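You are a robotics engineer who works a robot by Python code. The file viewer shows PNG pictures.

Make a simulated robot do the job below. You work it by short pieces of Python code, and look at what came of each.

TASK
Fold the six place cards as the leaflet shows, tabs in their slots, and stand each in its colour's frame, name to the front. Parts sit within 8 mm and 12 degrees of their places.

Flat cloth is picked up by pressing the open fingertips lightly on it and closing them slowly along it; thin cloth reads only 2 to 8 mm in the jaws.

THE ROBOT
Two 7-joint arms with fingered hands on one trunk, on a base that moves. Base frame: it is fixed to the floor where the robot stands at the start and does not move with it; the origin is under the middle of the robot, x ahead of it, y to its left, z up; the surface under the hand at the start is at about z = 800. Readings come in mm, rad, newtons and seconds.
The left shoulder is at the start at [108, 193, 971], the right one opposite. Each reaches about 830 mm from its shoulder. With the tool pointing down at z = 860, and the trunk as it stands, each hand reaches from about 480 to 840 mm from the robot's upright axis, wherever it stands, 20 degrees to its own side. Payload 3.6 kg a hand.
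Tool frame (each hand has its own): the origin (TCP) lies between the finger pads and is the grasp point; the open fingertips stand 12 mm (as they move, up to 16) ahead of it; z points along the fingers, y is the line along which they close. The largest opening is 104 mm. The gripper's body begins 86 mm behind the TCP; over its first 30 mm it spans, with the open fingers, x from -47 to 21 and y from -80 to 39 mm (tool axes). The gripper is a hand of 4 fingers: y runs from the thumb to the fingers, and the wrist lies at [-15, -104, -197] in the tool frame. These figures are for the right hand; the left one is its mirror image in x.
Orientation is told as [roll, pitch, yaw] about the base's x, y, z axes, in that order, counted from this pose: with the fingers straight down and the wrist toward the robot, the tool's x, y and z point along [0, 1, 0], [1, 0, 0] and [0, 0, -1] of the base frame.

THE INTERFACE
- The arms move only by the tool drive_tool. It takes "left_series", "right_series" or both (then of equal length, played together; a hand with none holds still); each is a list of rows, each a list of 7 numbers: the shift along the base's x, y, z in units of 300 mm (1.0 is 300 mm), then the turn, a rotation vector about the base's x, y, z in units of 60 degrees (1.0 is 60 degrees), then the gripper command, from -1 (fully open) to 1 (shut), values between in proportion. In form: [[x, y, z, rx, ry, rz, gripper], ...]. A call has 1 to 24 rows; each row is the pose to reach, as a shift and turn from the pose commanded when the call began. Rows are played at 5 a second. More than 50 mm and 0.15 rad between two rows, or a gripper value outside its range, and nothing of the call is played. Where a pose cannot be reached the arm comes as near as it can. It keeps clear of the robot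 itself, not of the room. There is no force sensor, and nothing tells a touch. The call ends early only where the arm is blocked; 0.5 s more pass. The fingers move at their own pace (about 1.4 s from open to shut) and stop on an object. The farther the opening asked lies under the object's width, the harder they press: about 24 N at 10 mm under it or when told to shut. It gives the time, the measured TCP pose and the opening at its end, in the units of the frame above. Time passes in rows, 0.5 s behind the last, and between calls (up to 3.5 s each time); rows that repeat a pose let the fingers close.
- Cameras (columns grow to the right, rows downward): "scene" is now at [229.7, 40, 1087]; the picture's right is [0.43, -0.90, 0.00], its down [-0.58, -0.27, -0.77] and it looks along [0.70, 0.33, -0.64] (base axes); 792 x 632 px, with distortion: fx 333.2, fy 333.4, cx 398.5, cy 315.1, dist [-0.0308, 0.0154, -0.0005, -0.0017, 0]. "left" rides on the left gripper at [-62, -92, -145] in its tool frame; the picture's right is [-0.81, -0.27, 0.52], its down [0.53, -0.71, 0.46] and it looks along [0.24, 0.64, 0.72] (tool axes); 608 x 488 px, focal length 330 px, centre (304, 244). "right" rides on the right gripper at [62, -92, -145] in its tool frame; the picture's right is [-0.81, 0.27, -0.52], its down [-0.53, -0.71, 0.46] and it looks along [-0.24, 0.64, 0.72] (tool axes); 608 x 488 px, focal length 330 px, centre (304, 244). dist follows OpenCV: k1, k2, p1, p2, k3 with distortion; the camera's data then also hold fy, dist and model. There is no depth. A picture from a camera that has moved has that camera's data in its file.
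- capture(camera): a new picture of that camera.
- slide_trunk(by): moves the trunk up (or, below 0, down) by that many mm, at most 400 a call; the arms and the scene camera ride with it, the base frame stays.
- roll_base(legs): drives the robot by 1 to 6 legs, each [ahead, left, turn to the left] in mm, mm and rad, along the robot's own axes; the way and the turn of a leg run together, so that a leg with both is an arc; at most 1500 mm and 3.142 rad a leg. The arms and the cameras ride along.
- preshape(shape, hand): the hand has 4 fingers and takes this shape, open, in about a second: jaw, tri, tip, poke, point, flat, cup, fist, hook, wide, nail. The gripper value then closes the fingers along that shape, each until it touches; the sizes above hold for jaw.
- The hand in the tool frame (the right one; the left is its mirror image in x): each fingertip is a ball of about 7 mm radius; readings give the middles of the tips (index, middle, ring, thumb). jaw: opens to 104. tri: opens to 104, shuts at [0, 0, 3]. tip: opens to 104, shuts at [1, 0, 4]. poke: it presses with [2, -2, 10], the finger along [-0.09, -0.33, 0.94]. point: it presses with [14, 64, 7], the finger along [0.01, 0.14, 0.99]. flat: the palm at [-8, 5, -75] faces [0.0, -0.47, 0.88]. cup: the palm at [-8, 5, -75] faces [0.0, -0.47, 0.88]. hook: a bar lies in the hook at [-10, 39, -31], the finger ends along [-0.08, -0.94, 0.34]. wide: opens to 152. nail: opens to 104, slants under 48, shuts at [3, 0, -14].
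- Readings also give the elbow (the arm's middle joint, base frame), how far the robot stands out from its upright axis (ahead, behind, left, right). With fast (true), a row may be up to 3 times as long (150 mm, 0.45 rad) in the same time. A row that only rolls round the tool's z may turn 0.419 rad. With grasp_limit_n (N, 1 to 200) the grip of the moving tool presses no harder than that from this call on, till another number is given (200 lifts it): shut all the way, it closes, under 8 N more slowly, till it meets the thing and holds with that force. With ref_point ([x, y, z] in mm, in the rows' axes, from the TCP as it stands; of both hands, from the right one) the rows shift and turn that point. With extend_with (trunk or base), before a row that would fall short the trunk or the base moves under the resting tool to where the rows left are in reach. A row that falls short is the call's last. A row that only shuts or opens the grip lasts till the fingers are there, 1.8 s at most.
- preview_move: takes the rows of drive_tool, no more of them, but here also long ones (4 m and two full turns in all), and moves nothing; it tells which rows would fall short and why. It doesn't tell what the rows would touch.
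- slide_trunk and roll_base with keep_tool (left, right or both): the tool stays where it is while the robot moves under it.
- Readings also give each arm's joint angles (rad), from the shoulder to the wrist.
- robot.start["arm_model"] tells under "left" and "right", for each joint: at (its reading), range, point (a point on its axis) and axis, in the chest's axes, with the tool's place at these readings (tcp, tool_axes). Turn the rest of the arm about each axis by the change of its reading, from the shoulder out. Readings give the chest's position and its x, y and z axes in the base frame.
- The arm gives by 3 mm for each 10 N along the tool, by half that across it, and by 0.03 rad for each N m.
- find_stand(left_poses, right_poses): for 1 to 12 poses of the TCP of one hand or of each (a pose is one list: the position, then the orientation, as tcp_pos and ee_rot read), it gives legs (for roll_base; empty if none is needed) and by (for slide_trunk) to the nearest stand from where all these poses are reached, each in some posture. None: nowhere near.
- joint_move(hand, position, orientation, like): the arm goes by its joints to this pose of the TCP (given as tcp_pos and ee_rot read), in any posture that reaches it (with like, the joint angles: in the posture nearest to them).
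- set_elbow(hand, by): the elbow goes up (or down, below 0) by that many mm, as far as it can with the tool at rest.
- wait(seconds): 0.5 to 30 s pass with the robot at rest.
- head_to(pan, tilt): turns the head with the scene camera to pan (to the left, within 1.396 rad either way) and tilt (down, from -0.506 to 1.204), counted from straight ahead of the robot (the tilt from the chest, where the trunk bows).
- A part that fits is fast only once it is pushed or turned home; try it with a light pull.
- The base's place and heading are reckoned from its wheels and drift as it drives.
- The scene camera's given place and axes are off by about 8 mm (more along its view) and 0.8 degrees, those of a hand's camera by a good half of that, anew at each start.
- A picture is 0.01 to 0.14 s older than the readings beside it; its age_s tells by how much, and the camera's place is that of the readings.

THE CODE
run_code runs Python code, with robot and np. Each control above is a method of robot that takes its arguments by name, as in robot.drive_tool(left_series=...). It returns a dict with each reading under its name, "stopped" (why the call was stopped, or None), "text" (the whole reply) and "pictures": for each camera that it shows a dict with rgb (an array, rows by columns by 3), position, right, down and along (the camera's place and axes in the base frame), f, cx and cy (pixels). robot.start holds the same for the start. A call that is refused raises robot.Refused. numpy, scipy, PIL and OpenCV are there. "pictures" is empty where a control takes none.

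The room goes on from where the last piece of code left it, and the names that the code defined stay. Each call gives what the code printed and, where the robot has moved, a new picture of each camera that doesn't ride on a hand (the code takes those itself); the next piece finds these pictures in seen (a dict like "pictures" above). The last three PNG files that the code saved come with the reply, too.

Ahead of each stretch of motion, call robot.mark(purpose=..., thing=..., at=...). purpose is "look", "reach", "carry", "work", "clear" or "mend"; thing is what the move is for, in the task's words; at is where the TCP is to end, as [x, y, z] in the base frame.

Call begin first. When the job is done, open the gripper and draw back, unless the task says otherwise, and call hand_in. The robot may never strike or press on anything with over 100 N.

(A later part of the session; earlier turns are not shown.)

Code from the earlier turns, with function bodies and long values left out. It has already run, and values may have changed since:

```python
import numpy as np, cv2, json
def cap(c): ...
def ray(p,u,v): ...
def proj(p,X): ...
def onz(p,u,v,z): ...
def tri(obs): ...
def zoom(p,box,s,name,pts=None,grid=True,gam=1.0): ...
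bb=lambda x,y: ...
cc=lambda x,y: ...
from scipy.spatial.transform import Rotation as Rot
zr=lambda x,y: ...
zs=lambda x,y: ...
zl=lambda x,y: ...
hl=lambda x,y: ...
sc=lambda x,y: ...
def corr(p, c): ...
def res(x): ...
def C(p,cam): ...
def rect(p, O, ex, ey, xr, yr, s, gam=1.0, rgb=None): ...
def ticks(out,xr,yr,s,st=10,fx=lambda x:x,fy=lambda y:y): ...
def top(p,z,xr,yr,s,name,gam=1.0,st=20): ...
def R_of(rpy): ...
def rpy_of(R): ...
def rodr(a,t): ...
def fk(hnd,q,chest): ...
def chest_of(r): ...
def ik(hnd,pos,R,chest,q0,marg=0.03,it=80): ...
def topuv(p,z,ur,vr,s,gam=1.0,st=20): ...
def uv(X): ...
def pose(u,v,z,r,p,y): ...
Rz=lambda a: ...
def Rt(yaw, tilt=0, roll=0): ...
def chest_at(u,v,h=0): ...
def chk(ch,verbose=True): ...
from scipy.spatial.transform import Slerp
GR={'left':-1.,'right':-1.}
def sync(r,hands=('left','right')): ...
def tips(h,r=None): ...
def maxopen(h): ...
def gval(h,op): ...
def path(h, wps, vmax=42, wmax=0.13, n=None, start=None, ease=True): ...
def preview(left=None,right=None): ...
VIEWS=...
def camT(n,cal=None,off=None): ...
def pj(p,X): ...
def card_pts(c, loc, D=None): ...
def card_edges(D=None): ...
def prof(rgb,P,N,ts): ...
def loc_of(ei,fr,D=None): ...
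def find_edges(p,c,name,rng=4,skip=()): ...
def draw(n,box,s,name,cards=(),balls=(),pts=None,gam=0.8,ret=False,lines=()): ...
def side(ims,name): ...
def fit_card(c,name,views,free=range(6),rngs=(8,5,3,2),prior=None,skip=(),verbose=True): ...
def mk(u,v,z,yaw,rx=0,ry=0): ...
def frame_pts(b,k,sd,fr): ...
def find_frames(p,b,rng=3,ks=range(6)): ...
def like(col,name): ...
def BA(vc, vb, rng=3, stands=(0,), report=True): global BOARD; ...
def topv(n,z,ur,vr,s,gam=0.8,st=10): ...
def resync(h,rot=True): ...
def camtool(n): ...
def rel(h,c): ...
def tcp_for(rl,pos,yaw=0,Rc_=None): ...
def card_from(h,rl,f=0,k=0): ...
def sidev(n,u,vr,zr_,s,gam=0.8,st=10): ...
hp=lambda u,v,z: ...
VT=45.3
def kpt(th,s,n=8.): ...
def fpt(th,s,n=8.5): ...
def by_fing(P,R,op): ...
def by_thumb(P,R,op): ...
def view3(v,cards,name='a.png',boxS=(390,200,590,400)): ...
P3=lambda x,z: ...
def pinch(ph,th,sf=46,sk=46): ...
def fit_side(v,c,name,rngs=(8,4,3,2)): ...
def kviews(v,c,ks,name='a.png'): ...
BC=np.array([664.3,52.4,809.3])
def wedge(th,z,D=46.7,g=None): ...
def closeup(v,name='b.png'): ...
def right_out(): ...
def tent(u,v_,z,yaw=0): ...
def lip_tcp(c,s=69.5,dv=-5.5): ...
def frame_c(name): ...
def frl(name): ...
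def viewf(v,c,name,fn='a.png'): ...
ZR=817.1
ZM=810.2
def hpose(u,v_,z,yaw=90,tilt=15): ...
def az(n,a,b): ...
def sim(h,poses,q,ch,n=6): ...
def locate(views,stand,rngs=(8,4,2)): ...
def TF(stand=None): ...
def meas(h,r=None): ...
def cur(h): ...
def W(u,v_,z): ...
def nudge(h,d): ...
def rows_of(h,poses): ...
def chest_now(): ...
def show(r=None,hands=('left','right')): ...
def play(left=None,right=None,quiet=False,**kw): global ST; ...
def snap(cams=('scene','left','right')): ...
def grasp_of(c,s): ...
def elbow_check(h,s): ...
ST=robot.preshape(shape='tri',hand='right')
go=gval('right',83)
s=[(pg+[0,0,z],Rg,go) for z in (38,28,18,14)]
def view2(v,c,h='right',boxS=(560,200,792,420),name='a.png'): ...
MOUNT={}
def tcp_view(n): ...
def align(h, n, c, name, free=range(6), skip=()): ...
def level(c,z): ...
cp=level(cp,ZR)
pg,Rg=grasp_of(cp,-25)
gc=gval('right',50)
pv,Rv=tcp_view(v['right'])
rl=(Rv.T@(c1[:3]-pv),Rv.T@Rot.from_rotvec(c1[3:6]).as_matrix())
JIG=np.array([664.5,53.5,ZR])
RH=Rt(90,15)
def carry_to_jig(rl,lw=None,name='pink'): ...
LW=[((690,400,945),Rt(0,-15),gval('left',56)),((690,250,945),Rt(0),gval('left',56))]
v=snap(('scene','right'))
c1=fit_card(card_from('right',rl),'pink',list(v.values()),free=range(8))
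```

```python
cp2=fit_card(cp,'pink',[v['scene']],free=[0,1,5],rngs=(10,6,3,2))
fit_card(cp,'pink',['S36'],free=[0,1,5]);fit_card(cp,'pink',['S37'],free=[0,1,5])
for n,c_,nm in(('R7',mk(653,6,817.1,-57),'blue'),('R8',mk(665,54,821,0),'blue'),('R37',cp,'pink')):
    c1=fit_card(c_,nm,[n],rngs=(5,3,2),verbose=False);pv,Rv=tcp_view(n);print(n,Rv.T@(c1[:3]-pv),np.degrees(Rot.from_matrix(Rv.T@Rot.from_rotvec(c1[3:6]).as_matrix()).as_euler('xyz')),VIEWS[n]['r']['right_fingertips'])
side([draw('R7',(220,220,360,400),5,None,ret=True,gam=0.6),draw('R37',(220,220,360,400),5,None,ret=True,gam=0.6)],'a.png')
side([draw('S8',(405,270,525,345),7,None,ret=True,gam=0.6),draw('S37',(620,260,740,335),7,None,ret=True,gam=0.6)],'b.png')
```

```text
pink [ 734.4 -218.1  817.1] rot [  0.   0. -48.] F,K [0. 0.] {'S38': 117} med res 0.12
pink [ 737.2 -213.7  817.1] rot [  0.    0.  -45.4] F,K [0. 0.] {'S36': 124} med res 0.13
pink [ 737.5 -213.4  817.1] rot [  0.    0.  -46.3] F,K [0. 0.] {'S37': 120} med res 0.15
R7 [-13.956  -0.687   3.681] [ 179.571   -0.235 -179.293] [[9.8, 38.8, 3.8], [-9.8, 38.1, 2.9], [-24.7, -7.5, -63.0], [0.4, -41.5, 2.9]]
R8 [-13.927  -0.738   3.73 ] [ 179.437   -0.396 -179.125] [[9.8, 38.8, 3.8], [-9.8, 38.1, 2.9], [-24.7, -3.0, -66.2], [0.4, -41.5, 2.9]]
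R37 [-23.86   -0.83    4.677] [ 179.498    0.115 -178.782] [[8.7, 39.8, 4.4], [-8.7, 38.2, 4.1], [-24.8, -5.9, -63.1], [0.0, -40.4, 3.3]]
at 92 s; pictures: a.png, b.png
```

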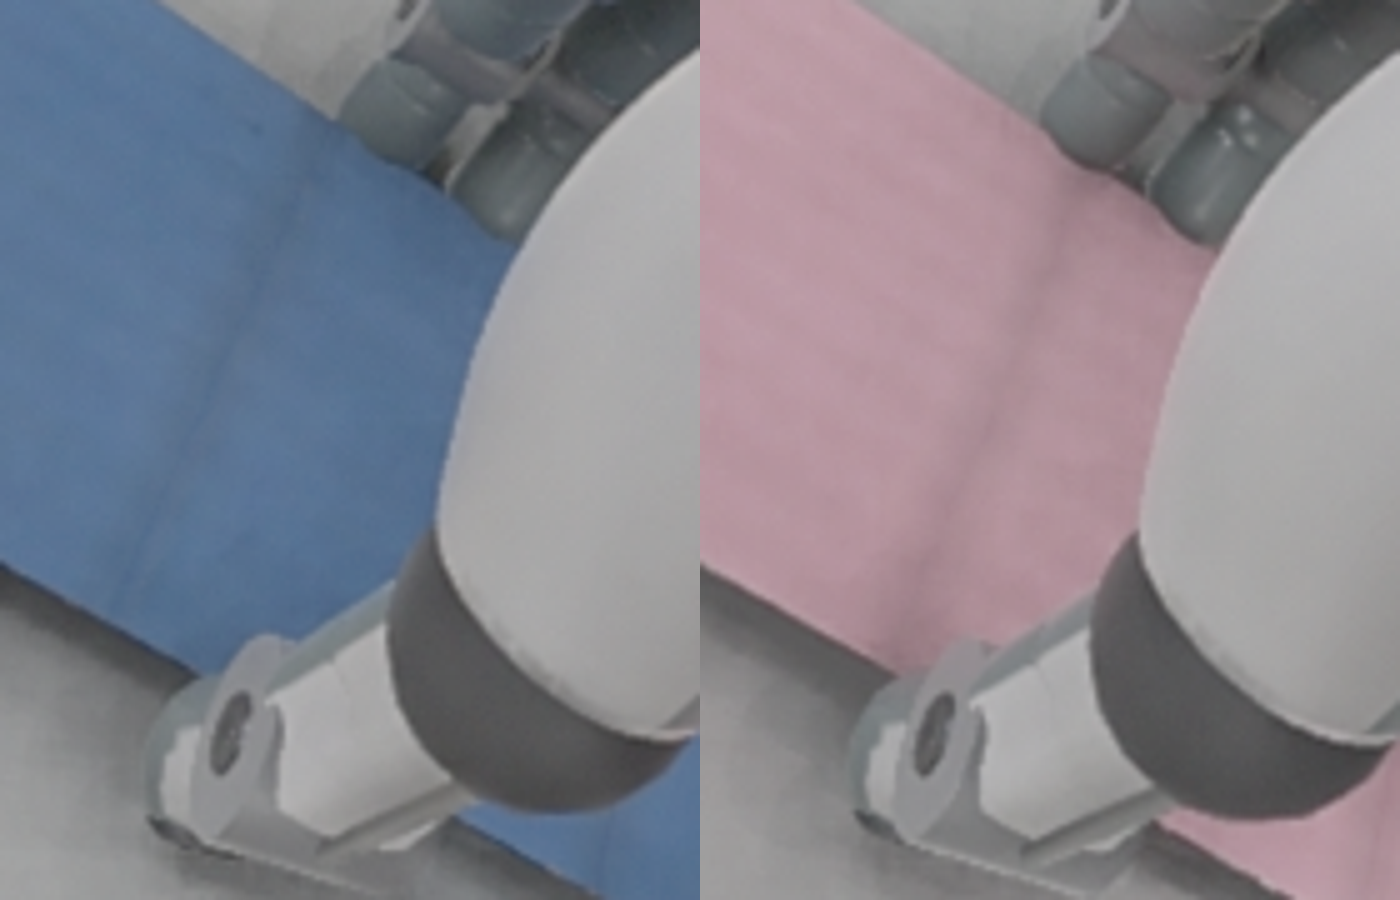

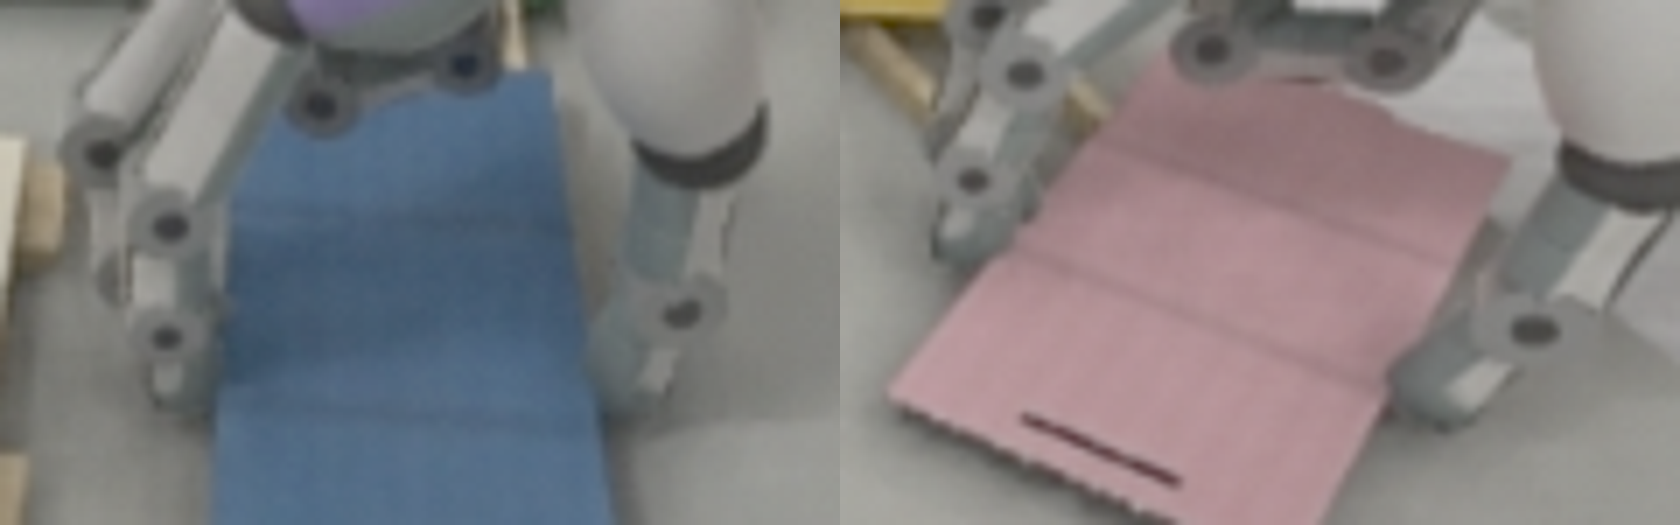

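```python
cp=level(cp2,ZR)
def approach(c,s_,name,purpose='reach',via=None):
    pg,Rg=grasp_of(c,s_);p0,R0c=cur('right');mid=Slerp([0,1],Rot.from_matrix([R0c,Rg]))
    robot.mark(purpose=purpose,thing=name+' place card',at=W(*pg))
    wp=via or [(p0+[0,0,16],R0c,go),((p0+pg)/2+[0,0,32],mid(.5).as_matrix(),go)]
    s=path('right',wp+[(pg+[0,0,22],Rg,go),(pg+[0,0,11],Rg,go)],vmax=36,wmax=0.135)
    elbow_check('right',s);play(right=s+[s[-1]])
def grab(c,s_,name,dz=2.4):
    v=snap(('scene','right'));align('right',v['right'],c,name,free=[0,1,2,5])
    pg,Rg=grasp_of(c,s_);pg[2]=c[2]+dz
    play(right=[(pg+[0,0,z],Rg,go) for z in (7,2,0,0)]+[(pg,Rg,gc)]*4,grasp_limit_n=7)
    v=snap(('right',));c1=fit_card(c,name,[v['right']],rngs=(6,3,2));pv,Rv=tcp_view(v['right']);print('in hand',Rv.T@(c1[:3]-pv))
    robot.mark(purpose='carry',thing=name+' place card',at=W(650,54,821))
    play(right=[(pg+[0,0,z],Rg,gc) for z in (3,7,12)])
    v=snap(('scene','right'));c1[2]+=11
    c1=fit_card(c1,name,[v['right']],rngs=(10,6,3,2));pv,Rv=tcp_view(v['right'])
    rl=(Rv.T@(c1[:3]-pv),Rv.T@Rot.from_rotvec(c1[3:6]).as_matrix());print('in hand',rl[0])
    return v,c1,rl
approach(cp,-31,'pink','mend')
v,c1,rl=grab(cp,-31,'pink')
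view2(v,c1)
```

```text
right rows 11 ik err 0.1 elbow to rack 98 [ 369. -290.  947.] min z 927 wrist to rack 108
right tcp [ 714.4 -195.1  830.8] err [ 0.8  0.  -1.2] rot [-0.   0.  -0.2] open 83.5 tri elbow [ 369. -291.  946.]
   tips [[744.5, -156.5, 827.4], [756.6, -169.6, 826.5], [725.7, -218.3, 886.4], [677.2, -227.8, 827.7]]  tool [[8.7, 48.2, 3.4], [-9.1, 48.5, 4.3], [-24.8, -7.1, -55.6], [0.4, -49.5, 3.1]]
{'scene': 'S39', 'right': 'R39'}
pink [ 732.7 -217.7  816.8] rot [  0.   0. -48.] F,K [0. 0.] {'R39': 99} med res 0.13
offset [ 2.1 -1.  -0.6]
right tcp [ 712.4 -193.1  821. ] err [-1.2  2.   1.5] rot [ 0.   0.  -0.2] open 64.9 tri elbow [ 367. -293.  942.]
   tips [[736.1, -161.3, 817.0], [747.7, -173.6, 816.4], [725.0, -214.8, 884.5], [683.5, -220.0, 818.1]]  tool [[7.9, 38.9, 4.0], [-9.0, 39.3, 4.6], [-24.6, -5.1, -63.5], [-0.8, -39.5, 2.9]]
{'right': 'R40'}
pink [ 733.2 -217.9  816.9] rot [ -0.2   0.  -48.5] F,K [0. 0.] {'R40': 99} med res 0.13
in hand [-32.055  -0.369   3.386]
right tcp [ 713.6 -193.3  833.1] err [-0.1  1.8  1.6] rot [-0.   0.  -0.2] open 64.9 tri elbow [ 370. -292.  945.]
   tips [[737.3, -161.4, 829.1], [747.6, -174.1, 829.5], [725.8, -214.9, 898.3], [684.6, -220.2, 830.2]]  tool [[7.9, 38.9, 4.0], [-8.4, 38.2, 3.6], [-24.3, -5.4, -65.2], [-0.8, -39.5, 2.9]]
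{'scene': 'S41', 'right': 'R41'}
pink [ 734.  -218.4  829.1] rot [  0.1   0.3 -48.6] F,K [0. 0.] {'R41': 99} med res 0.13
in hand [-32.094  -0.488   3.741]
at 99 s; pictures: scene, a.png
```

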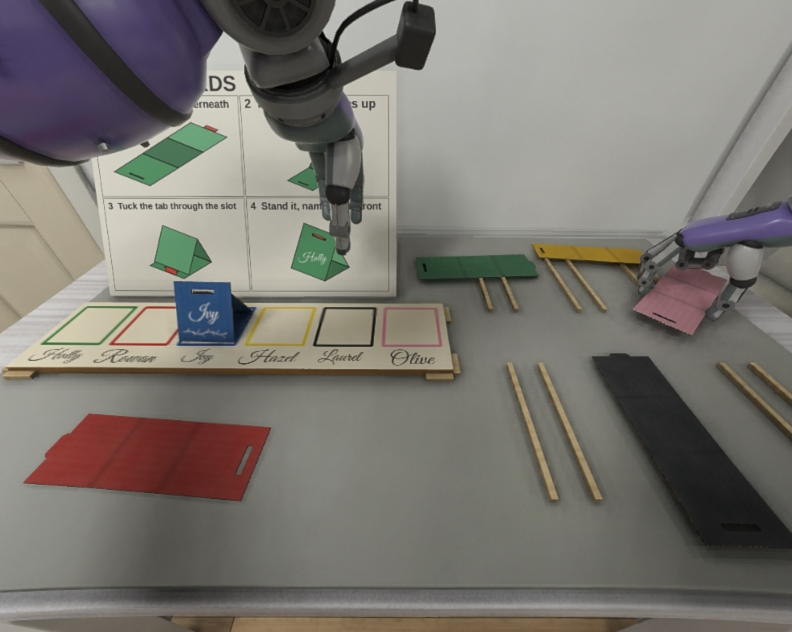

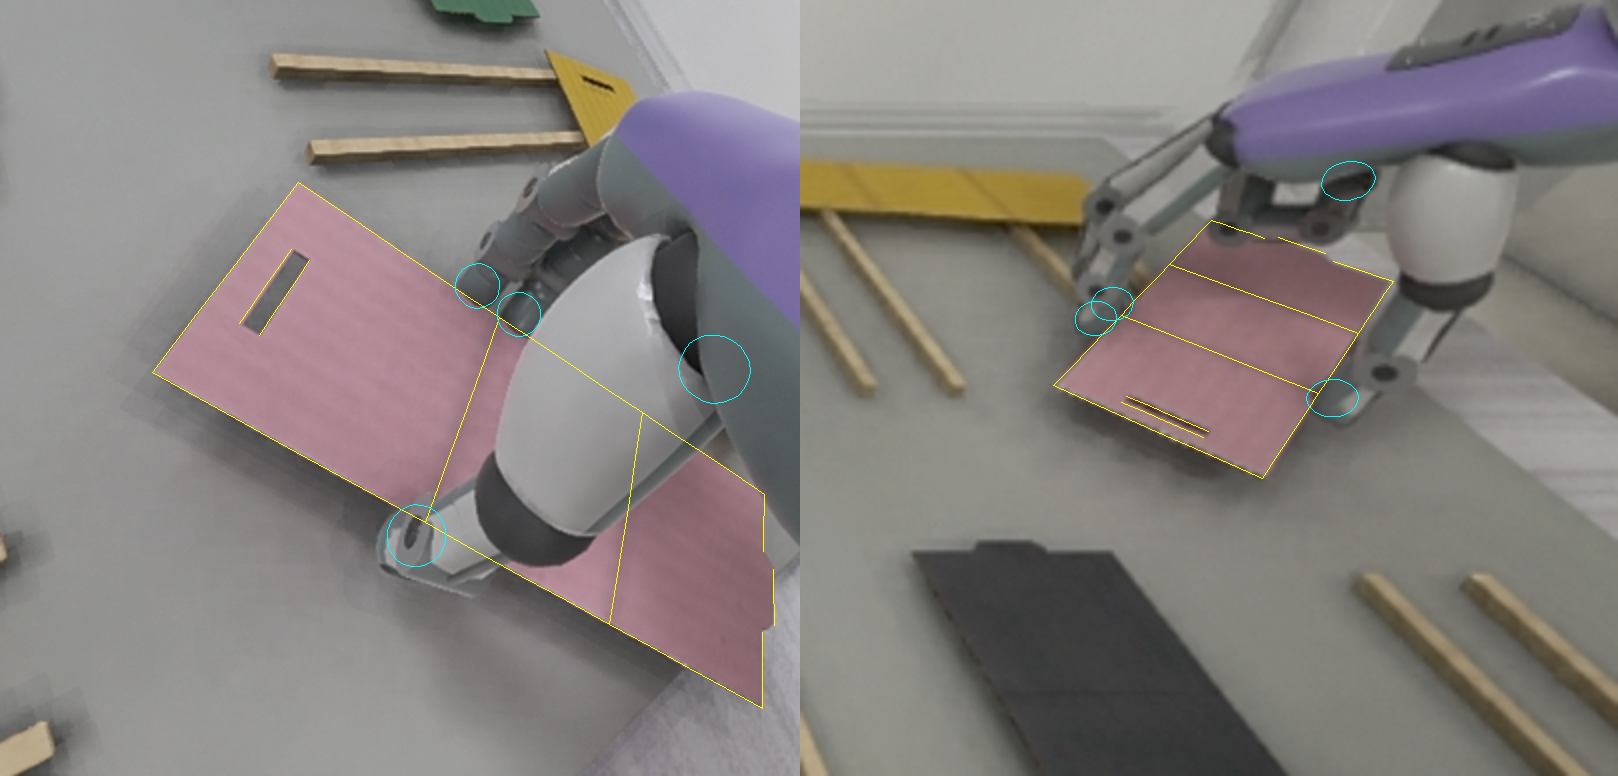

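```python
def carry_to_jig(rl,lw=None,name='pink',vmax=22):
    pt,Rj=tcp_for(rl,JIG);g=GR['right'];p0,R0c=cur('right');mid=Slerp([0,1],Rot.from_matrix([R0c,Rj]))
    robot.mark(purpose='carry',thing=name+' place card',at=W(*pt))
    s=path('right',[((p0+pt)/2+[0,0,10],mid(.5).as_matrix(),g),(pt+[0,0,11],Rj,g),(pt+[0,0,5],Rj,g)],vmax=vmax,wmax=0.11)
    elbow_check('right',s)
    l=path('left',lw,n=len(s)) if lw else None
    play(right=s+[s[-1]],left=l)
    v=snap(('scene','right'))
    c1=fit_card(card_from('right',rl),name,list(v.values()),free=range(6))
    return pt,Rj,v,c1
pt,Rj,v,c1=carry_to_jig(rl)
view2(v,c1,boxS=(440,230,640,420))
```

```text
right rows 15 ik err 0.2 elbow to rack 99 [ 369. -289.  945.] min z 923 wrist to rack 118
right tcp [631.4  55.  828.1] err [-0.9  1.3  2.4] rot [ 0.2 -0.3 -0.3] open 50.1 tri elbow [ 442. -230.  921.]
   tips [[622.4, 87.1, 824.2], [640.4, 89.4, 823.7], [655.8, 50.6, 893.3], [631.0, 23.1, 825.1]]  tool [[9.1, 32.0, 3.9], [-8.9, 34.3, 4.6], [-24.9, -4.2, -65.0], [0.5, -32.0, 2.9]]
{'scene': 'S42', 'right': 'R42'}
pink [664.2  53.5 818. ] rot [-0.5  0.5  0.5] F,K [0. 0.] {'S42': 77, 'R42': 90} med res 0.29
at 102 s; pictures: scene, a.png
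```

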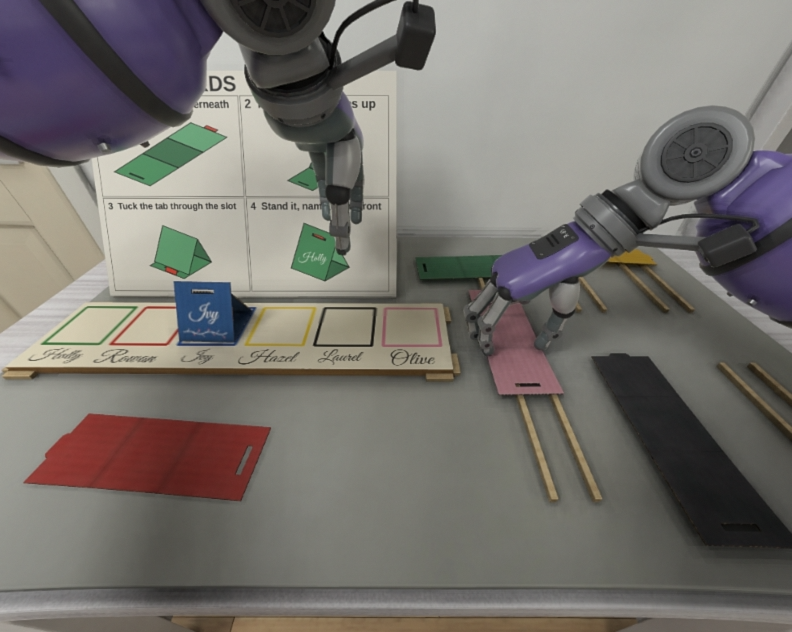

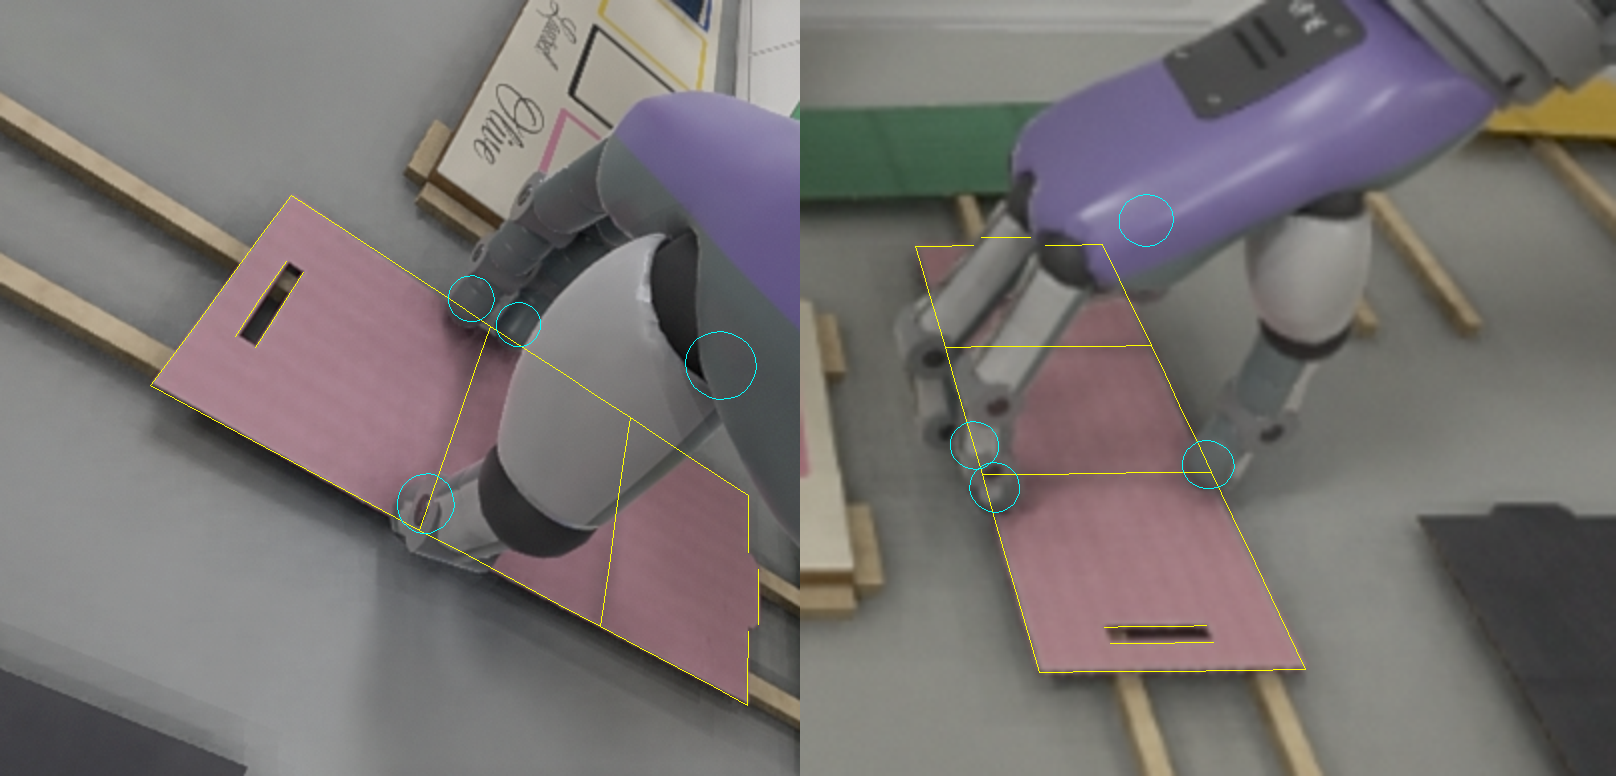

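```python
TIPH=np.array([14.0,62.9,0.7])
def to_hold(c,name,release=False,lift_g=-1.):
    p,R=cur('right');ph,_,_=hpose(c[0],c[1]-24,858)
    robot.mark(purpose='reach',thing=name+' place card',at=W(*hpose(c[0],c[1]-24,816)[0]))
    s=path('right',[(p+[0,0,18],R,go),(ph+[0,8,8],RH,-1.)],vmax=25)
    elbow_check('right',s);play(right=s,quiet=True)
    global ST
    ST=robot.preshape(shape='point',hand='right');GR['right']=-1.
    v=snap(('scene','right'));c=fit_card(level(c,ZR),name,list(v.values()),free=[0,1,5],rngs=(6,3,2))
    show(hands=('right',))
    return c
def press(c,name,zc=812.5):
    global BC,VT
    BC=np.array([c[0],c[1],ZM]);VT=45.0;vh=28.6
    robot.mark(purpose='work',thing=name+' place card',at=W(*hpose(c[0],vh,816)[0]))
    s=path('right',[hpose(c[0],vh,842),hpose(c[0],vh,828)],vmax=18,ease=False)+[hpose(c[0],vh,z) for z in (824,821,818,815,zc,zc,zc)]
    l=path('left',[((700,140,925),Rt(0),gval('left',56)),by_fing(P3(101.5,15.5+25),Rt(0),56)],n=len(s))
    play(right=s,left=l)
    v=snap();c=np.r_[c[0],c[1],ZM,0,0,c[5],np.radians(16),np.radians(24)]
    c=fit_card(c,name,list(v.values()),free=[0,1,2,5,6,7],rngs=(8,4,3,2))
    return v,c
BOXS=(440,220,640,420)
def view3(v,cards,name='a.png'):
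    side([draw(v['left'],(150,120,550,488),1.6,None,cards,tips('left'),ret=True),draw(v['scene'],BOXS,3.,None,cards,tips('left'),ret=True),draw(v['right'],(130,0,460,300),1.9,None,cards,tips('left')[3:].tolist()+tips('right')[:1].tolist(),ret=True)],name)
nudge('left',[1,-0.5,-2]);nudge('right',[0,0.8,1.2])
c=to_hold(c1,'pink')
v,c=press(c,'pink')
view3(v,[c])
```

```text
right rows 6 ik err 0.2 elbow to rack 140 [ 428. -245.  919.] min z 918 wrist to rack 210
{'scene': 'S43', 'right': 'R43'}
pink [664.9  55.  817.1] rot [0.  0.  4.1] F,K [0. 0.] {'S43': 125, 'R43': 93} med res 0.32
right tcp [674.  -22.5 850.3] err [-4.2  0.9 -0.1] rot [-0.2 -0.1  0.2] open 0.0 point elbow [ 428. -249.  918.]
   tips [[660.1, 43.6, 869.5], [683.4, -42.9, 901.8], [698.6, -47.0, 906.6], [654.9, 3.3, 885.0]]  tool [[13.6, 68.9, -1.6], [-9.4, -6.5, -55.0], [-24.6, -9.3, -60.7], [19.0, 33.9, -26.9]]
left tcp [731.2  45.4 856.8] err [-0.2  0.4  2.1] rot [0.2 0.1 0.1] open 54.6 jaw elbow [ 531.  328. 1021.]
   tips [[765.2, 39.7, 853.0], [766.2, 56.0, 853.4], [767.0, 73.2, 856.6], [695.3, 45.1, 854.0]]  tool [[-5.7, 34.0, 3.7], [10.6, 35.0, 3.4], [27.8, 35.9, 0.2], [-0.2, -35.9, 2.9]]
right tcp [678.  -30.  799.5] err [-0.9  2.4  2.6] rot [ 0.5 -0.2  0. ] open 0.0 point elbow [ 418. -248.  896.]
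   tips [[663.4, 31.6, 816.7], [687.5, -52.5, 853.8], [703.1, -56.6, 857.6], [661.2, -7.6, 833.8]]  tool [[14.5, 64.0, -0.1], [-9.7, -7.2, -58.3], [-25.3, -10.1, -63.0], [16.6, 30.8, -27.1]]
{'scene': 'S44', 'left': 'L44', 'right': 'R44'}
pink [665.   57.1 812.2] rot [0. 0. 4.] F,K [13.1 19.5] {'S44': 111, 'L44': 47, 'R44': 65} med res 0.52
at 108 s; pictures: scene, a.png
```

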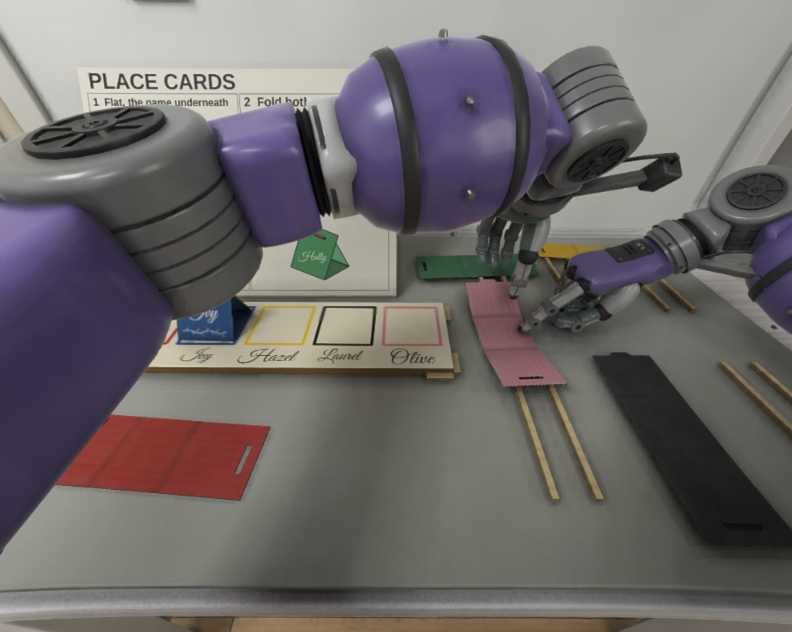

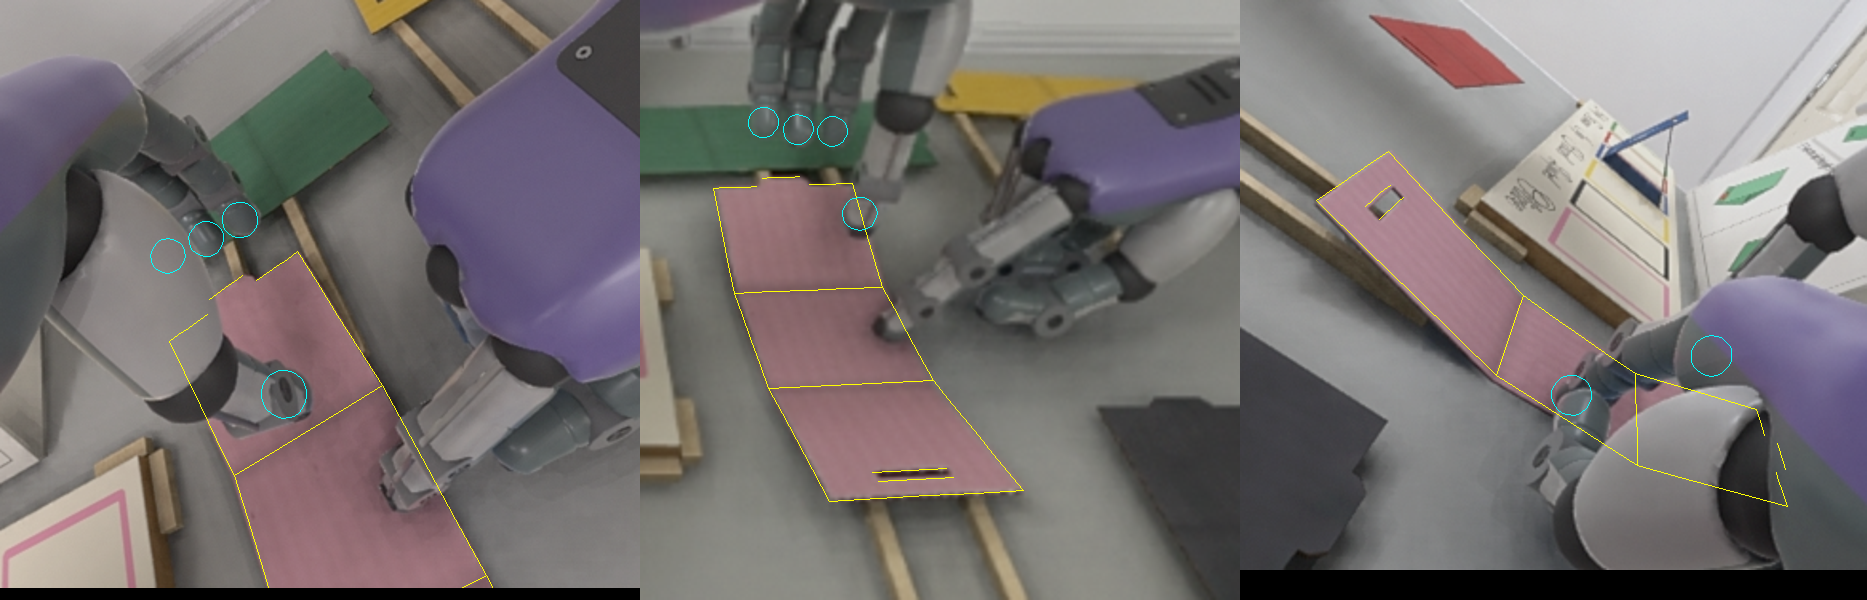

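```python
c=fit_card(c,'pink',list(v.values()),free=range(8),rngs=(6,4,3,2))
print(card_pts(c,[[-102,34],[-102,-34],[-30,34],[-30,-34],[30,34],[30,-34],[88.5,34],[88.5,-34],[93.5,0]]).round(1))
view3(v,[c])
```

```text
pink [664.7  57.  812.4] rot [ 1.3 -3.1  4. ] F,K [17.7 14.3] {'S44': 112, 'L44': 46, 'R44': 70} med res 0.19
[[562.9  83.7 829.6]
 [567.7  15.8 828.2]
 [632.4  88.9 811.5]
 [637.1  21.1 810.1]
 [692.2  93.  814.8]
 [696.9  25.2 813.3]
 [747.9  96.5 832.3]
 [752.6  28.7 830.9]
 [755.   62.9 833.1]]
at 108 s; pictures: a.png
```

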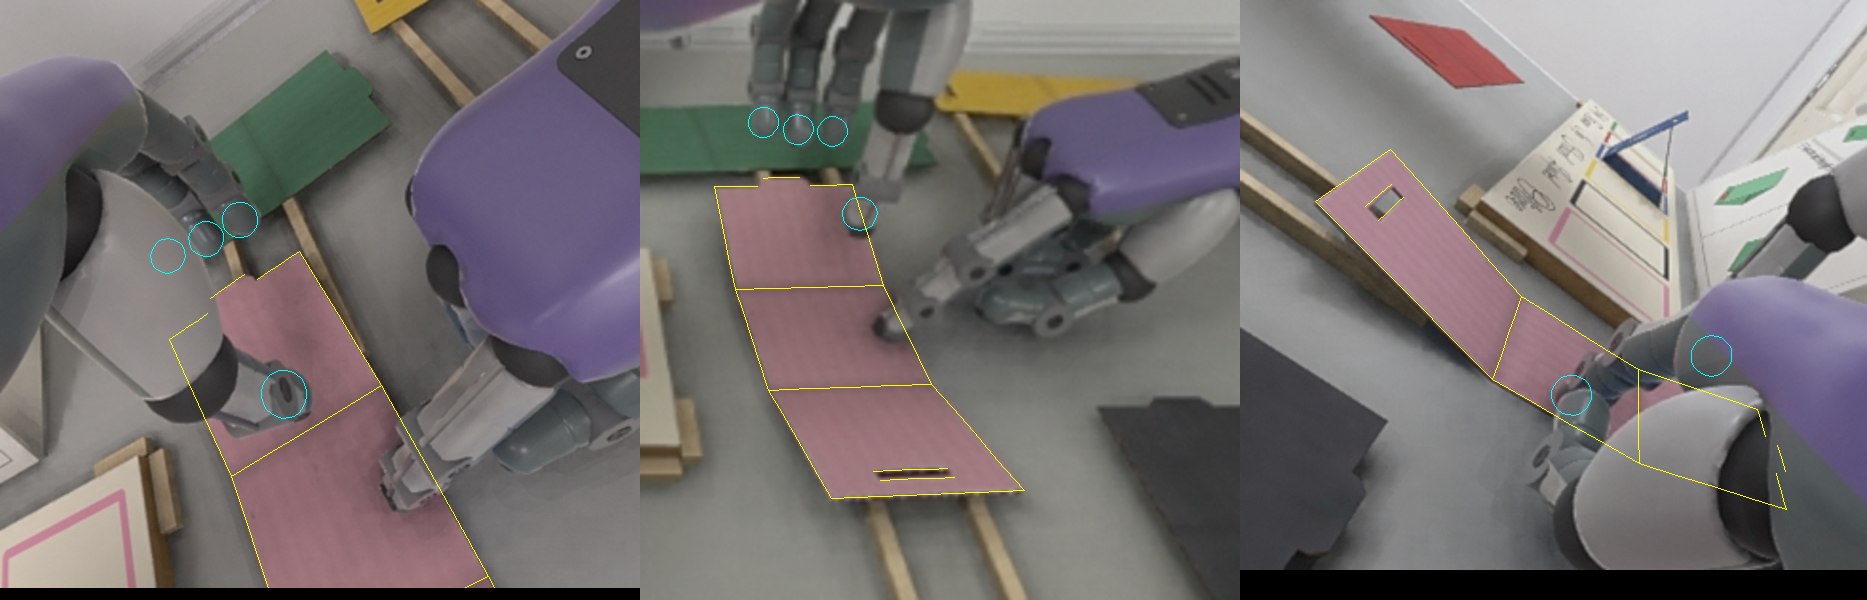

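```python
CY=0.
def setcard(c):
    global BC,CY
    BC=np.array([c[0],c[1],ZM]);CY=np.degrees(Rot.from_rotvec(c[3:6]).as_euler('zyx')[0])
def P3(x,z,t=-7.): return BC+Rz(np.radians(CY))@np.array([x,t,z])
def RL(tilt=0): return Rt(CY,tilt)
def kpt(th,s,n=8.,t=-7.): a=np.radians(th);return P3(30+s*np.cos(a)+n*np.sin(a),s*np.sin(a)-n*np.cos(a),t)
def fpt(th,s,n=8.5,t=-7.): a=np.radians(th);return P3(-30-s*np.cos(a)-n*np.sin(a),s*np.sin(a)-n*np.cos(a),t)
def k_rows():
    s=[by_fing(P3(101.5,15+z),RL(),56) for z in (17,8,2,0)]+[by_fing(P3(95.5,15),RL(),56),by_fing(P3(89.5,15.5),RL(),56)]
    s+=[by_fing(kpt(t,sv),RL(),56) for t,sv in ((27,59),(33,58.5),(40,58),(48,57),(57,56),(67,54),(78,52),(89,50),(100,48),(111,46),(121,46),(127,46))]
    s+=[by_fing(kpt(t,sv),RL(),56) for t,sv in ((120,49),(108,54),(96,60))]+[by_fing(P3(36,71),RL(3),56),by_fing(P3(32,80),RL(8),56)]
    return s
setcard(c)
robot.mark(purpose='work',thing='pink place card, tab panel',at=W(*by_fing(kpt(127,46),RL(),56)[0]))
p,R=cur('right')
s=k_rows();elbow_check('left',s)
play(left=s,right=[(p+[0,0,-1.2],R,-1.)])
v=snap()
c=np.r_[c[0],c[1],ZM,0,0,c[5],np.radians(16),np.radians(64)]
c=fit_card(c,'pink',list(v.values()),free=range(8),rngs=(10,6,4,3,2))
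view3(v,[c])
```

```text
left rows 23 ik err 0.3 elbow to rack 719 [ 530.  334. 1018.] min z 1010 wrist to rack 441
left tcp [659.1  50.6 890.6] err [-2.9  0.8  1.3] rot [-0.3  0.1 -0.2] open 55.3 jaw elbow [ 522.  348. 1051.]
   tips [[694.0, 45.7, 891.0], [693.5, 63.5, 892.0], [692.8, 80.7, 895.2], [624.0, 48.1, 882.8]]  tool [[-7.2, 34.2, 4.3], [10.6, 35.0, 3.4], [27.8, 35.9, 0.2], [-0.2, -35.9, 2.9]]
right tcp [679.  -29.4 798.4] err [0.2 2.9 2.7] rot [ 0.6 -0.2  0. ] open 96.2 point elbow [ 418. -246.  900.]
   tips [[664.8, 30.3, 815.2], [688.6, -52.1, 852.6], [704.2, -56.1, 856.4], [662.3, -7.1, 832.8]]  tool [[14.1, 62.1, -0.1], [-9.7, -7.2, -58.3], [-25.3, -10.1, -63.0], [16.6, 30.8, -27.1]]
{'scene': 'S45', 'left': 'L45', 'right': 'R45'}
pink [665.2  56.2 810.3] rot [ 0.8 -0.1  3.3] F,K [14.8 60.9] {'S45': 118, 'L45': 70, 'R45': 69} med res 0.27
at 113 s; pictures: scene, a.png
```

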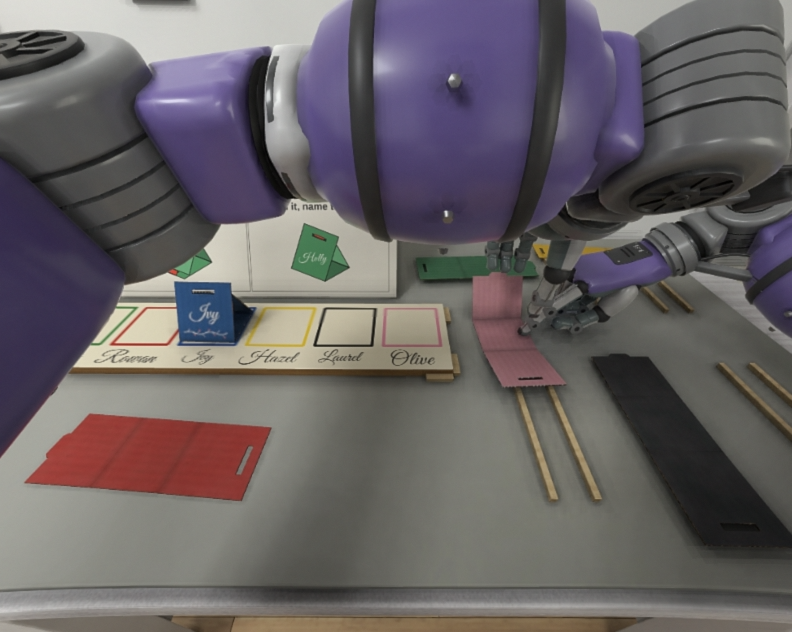

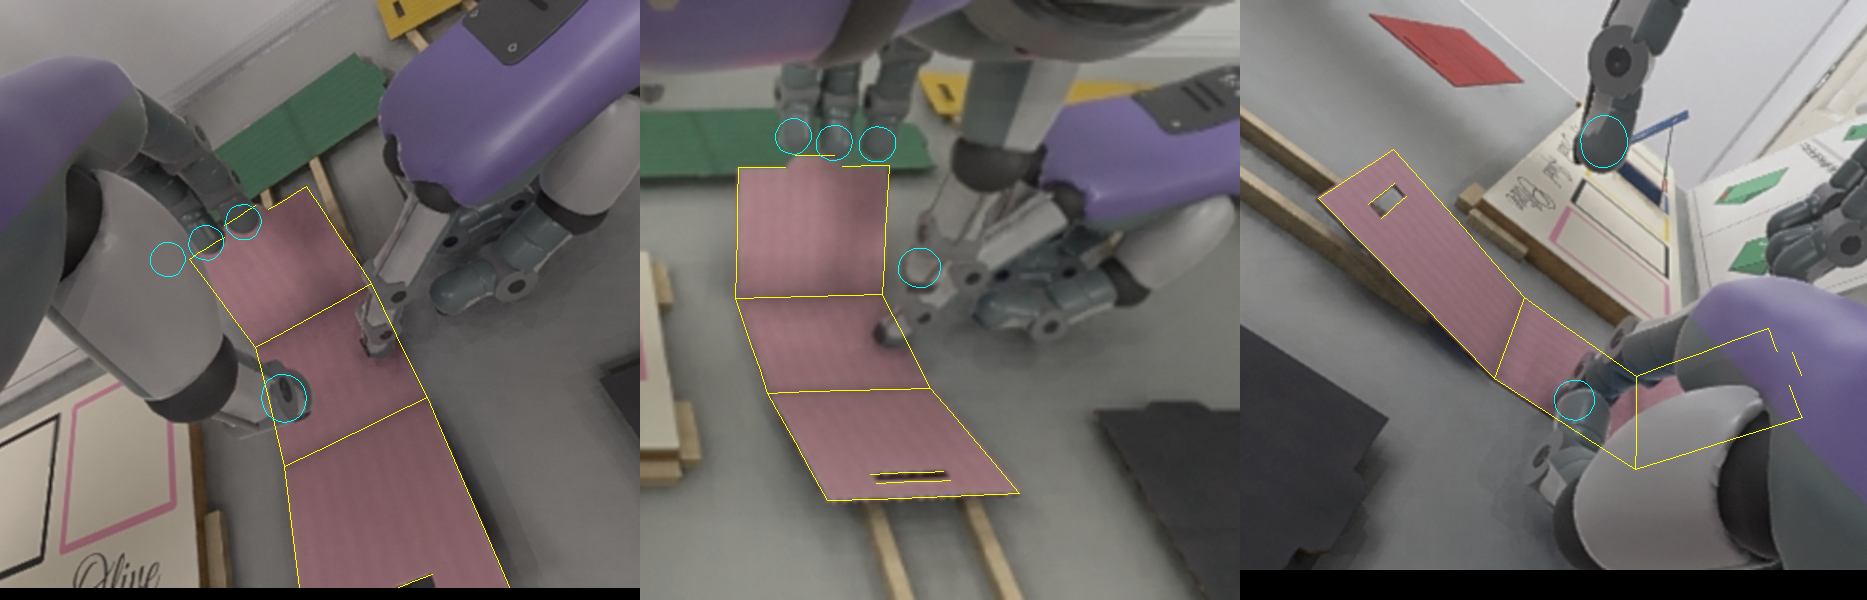

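```python
def pinch(ph,th,sf=46,sk=46):
    a=fpt(ph,sf,8.);b=kpt(th,sk,7.);op=np.linalg.norm((b-a)[:2])-14.5
    return ((a+b)/2+[0,0,3.5],RL(),gval('left',op))
def f_rows():
    t0=(45.-BC[1])+112*np.sin(np.radians(CY));R12=RL(12)
    s1=path('left',[by_thumb(P3(-95,60,t0),R12,56),by_thumb(P3(-114,31,t0),R12,56),by_thumb(P3(-114,11,t0),R12,56)],vmax=24)
    arc=((16,73.5,9.7,56),(21,71.5,9.5,56),(28,70.5,9.2,56),(36,69.5,9,56),(45,68.5,8.5,56),(54,67.5,8.5,56),(63,65.5,8.5,56),(71,62,8.5,68),(79,58,8.5,80),(86,55,8.5,92),(90,54,8.5,104))
    s2=[by_thumb(P3(-108,11,t0),R12,56)]+[by_thumb(fpt(t,sv,n,t0+(-7-t0)*t/90),R12,op) for t,sv,n,op in arc]
    s3=[by_thumb(P3(-38.5,z),RL(t),104) for z,t in ((53,9),(51,4.5),(49,0))]
    s3+=[pinch(*a) for a in ((92,56,48,58),(94,66,48,54),(96,75,48,51),(98,85,47,48),(100,94,47,47),(103,103,46,46),(106,110,46,46),(108,115,45,45))]
    return s1+s2,s3
def tw(x,z,op=31): return (P3(x,z),RL(),gval('left',op))
setcard(c);nudge('left',[-0.8,0.5,0.8])
sa,sb=f_rows();print(len(sa),len(sb),(1-sb[-1][2])*52)
elbow_check('left',sa+sb);preview(left=sa)
robot.mark(purpose='work',thing='pink place card, slot panel',at=W(*sa[-1][0]))
play(left=sa,quiet=True)
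robot.mark(purpose='work',thing='pink place card, tab into slot',at=W(*tw(0,46)[0]))
play(left=sb+[tw(-2,47,26),tw(-1,46.5),tw(-1,46),tw(-1,46)])
v=snap()
c=np.r_[c[0],c[1],ZM,0,0,c[5],np.radians(106),np.radians(112)]
c=fit_side(v,c,'pink')
kviews(v,c,(108,114))
```

```text
18 11 26.529020114413754
left rows 29 ik err 0.2 elbow to rack 714 [ 527.  329. 1031.] min z 1031 wrist to rack 439
every row is in reach
left fingertips at the last pose, as now bent (base frame): [[706.0, 147.0, 884.0], [702.0, 164.0, 884.0], [699.0, 180.0, 888.0], [636.0, 139.0, 870.0]]
left tcp [663.3  48.7 858.5] err [-1.4 -0.4  2.3] rot [ 0.  -0.1  0.1] open 55.1 jaw elbow [ 524.  343. 1046.]
   tips [[680.1, 43.5, 855.2], [681.2, 60.0, 855.3], [678.7, 77.5, 858.0], [624.4, 46.4, 853.3]]  tool [[-6.2, 16.5, 3.3], [10.2, 18.6, 3.2], [27.8, 17.1, 0.5], [0.0, -38.9, 5.2]]
{'scene': 'S46', 'left': 'L46', 'right': 'R46'}
pink [664.4  56.6 810.2] rot [0.  0.  3.4] F,K [102.1 112. ] {'S46': 21, 'L46': 31, 'R46': 44} med res 0.30
at 122 s; pictures: scene, a.png
```

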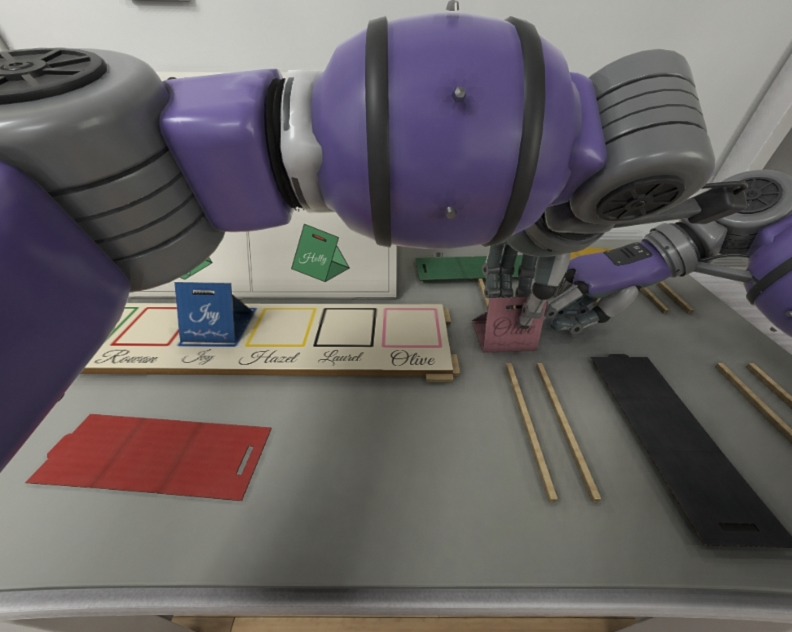

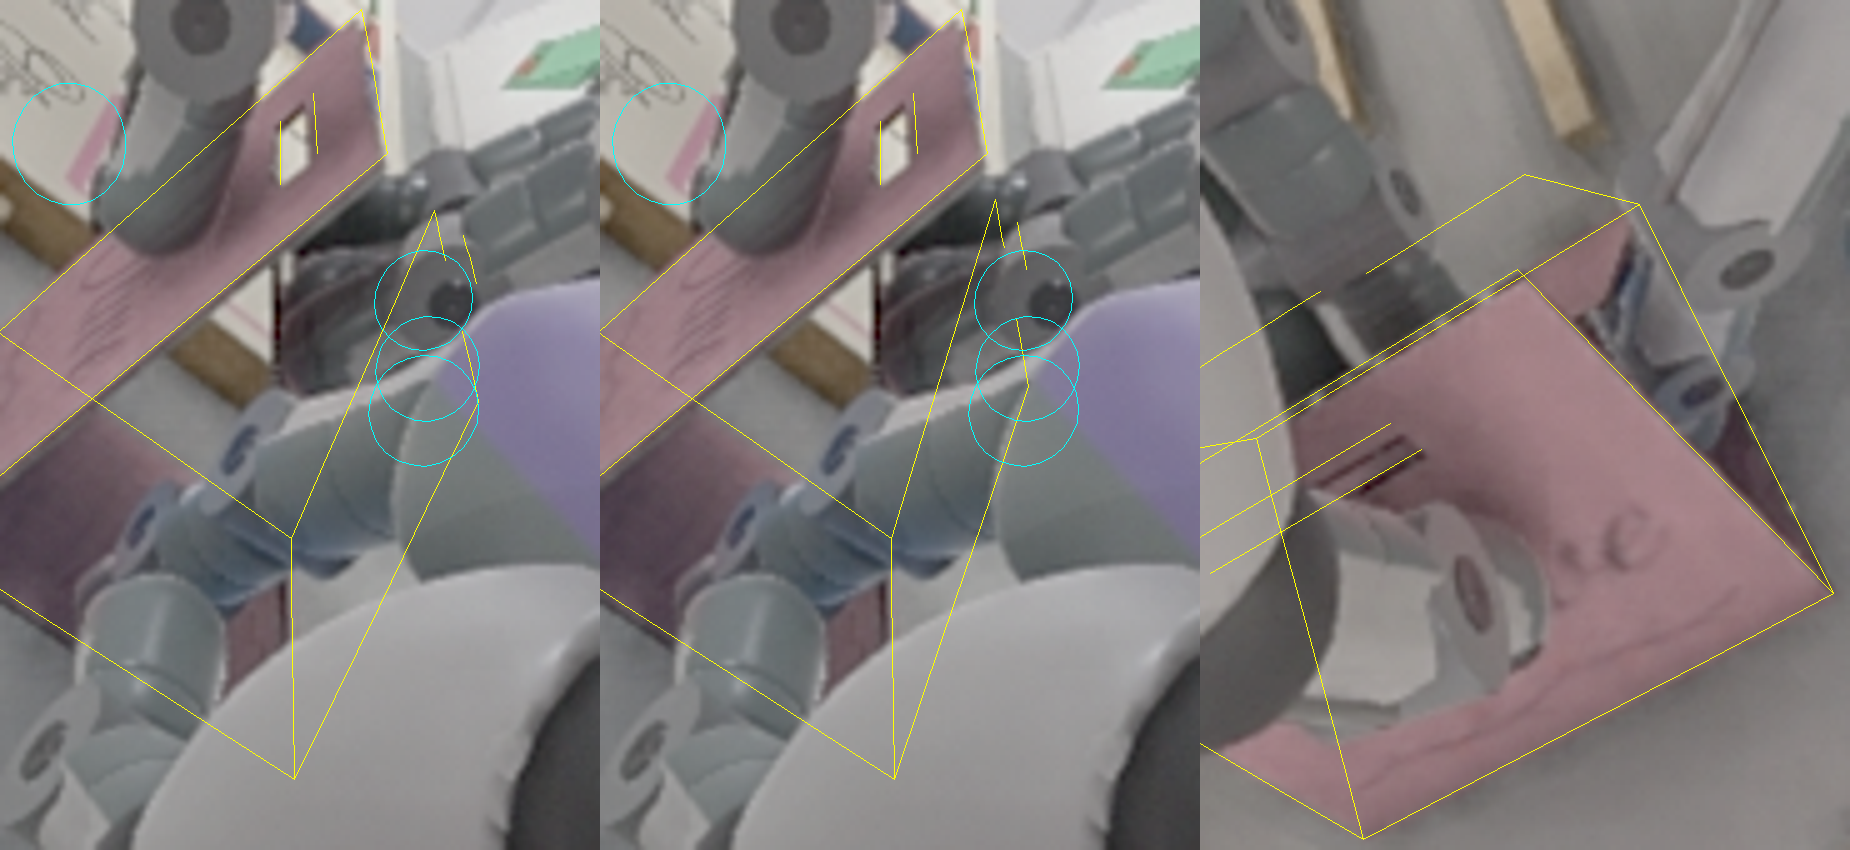

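```python
play(left=[tw(-1,46,22)]*2+[tw(-1,46,29)]*3)
v=snap()
c=fit_side(v,c,'pink',rngs=(10,6,4,3,2))
kviews(v,c,(108,114))
```

```text
left tcp [663.6  48.8 858.1] err [-1.1 -0.4  1.9] rot [ 0.  -0.1  0.1] open 31.1 jaw elbow [ 524.  343. 1046.]
   tips [[685.9, 43.6, 854.0], [684.7, 60.9, 854.4], [684.3, 78.0, 857.3], [639.4, 47.4, 855.9]]  tool [[-6.5, 22.0, 4.1], [10.8, 21.8, 3.7], [27.9, 22.5, 0.8], [0.1, -24.2, 2.2]]
{'scene': 'S47', 'left': 'L47', 'right': 'R47'}
pink [664.2  56.3 810.2] rot [0.  0.  3.5] F,K [106.8 112. ] {'S47': 44, 'L47': 22, 'R47': 45} med res 0.33
at 124 s; pictures: scene, a.png
```

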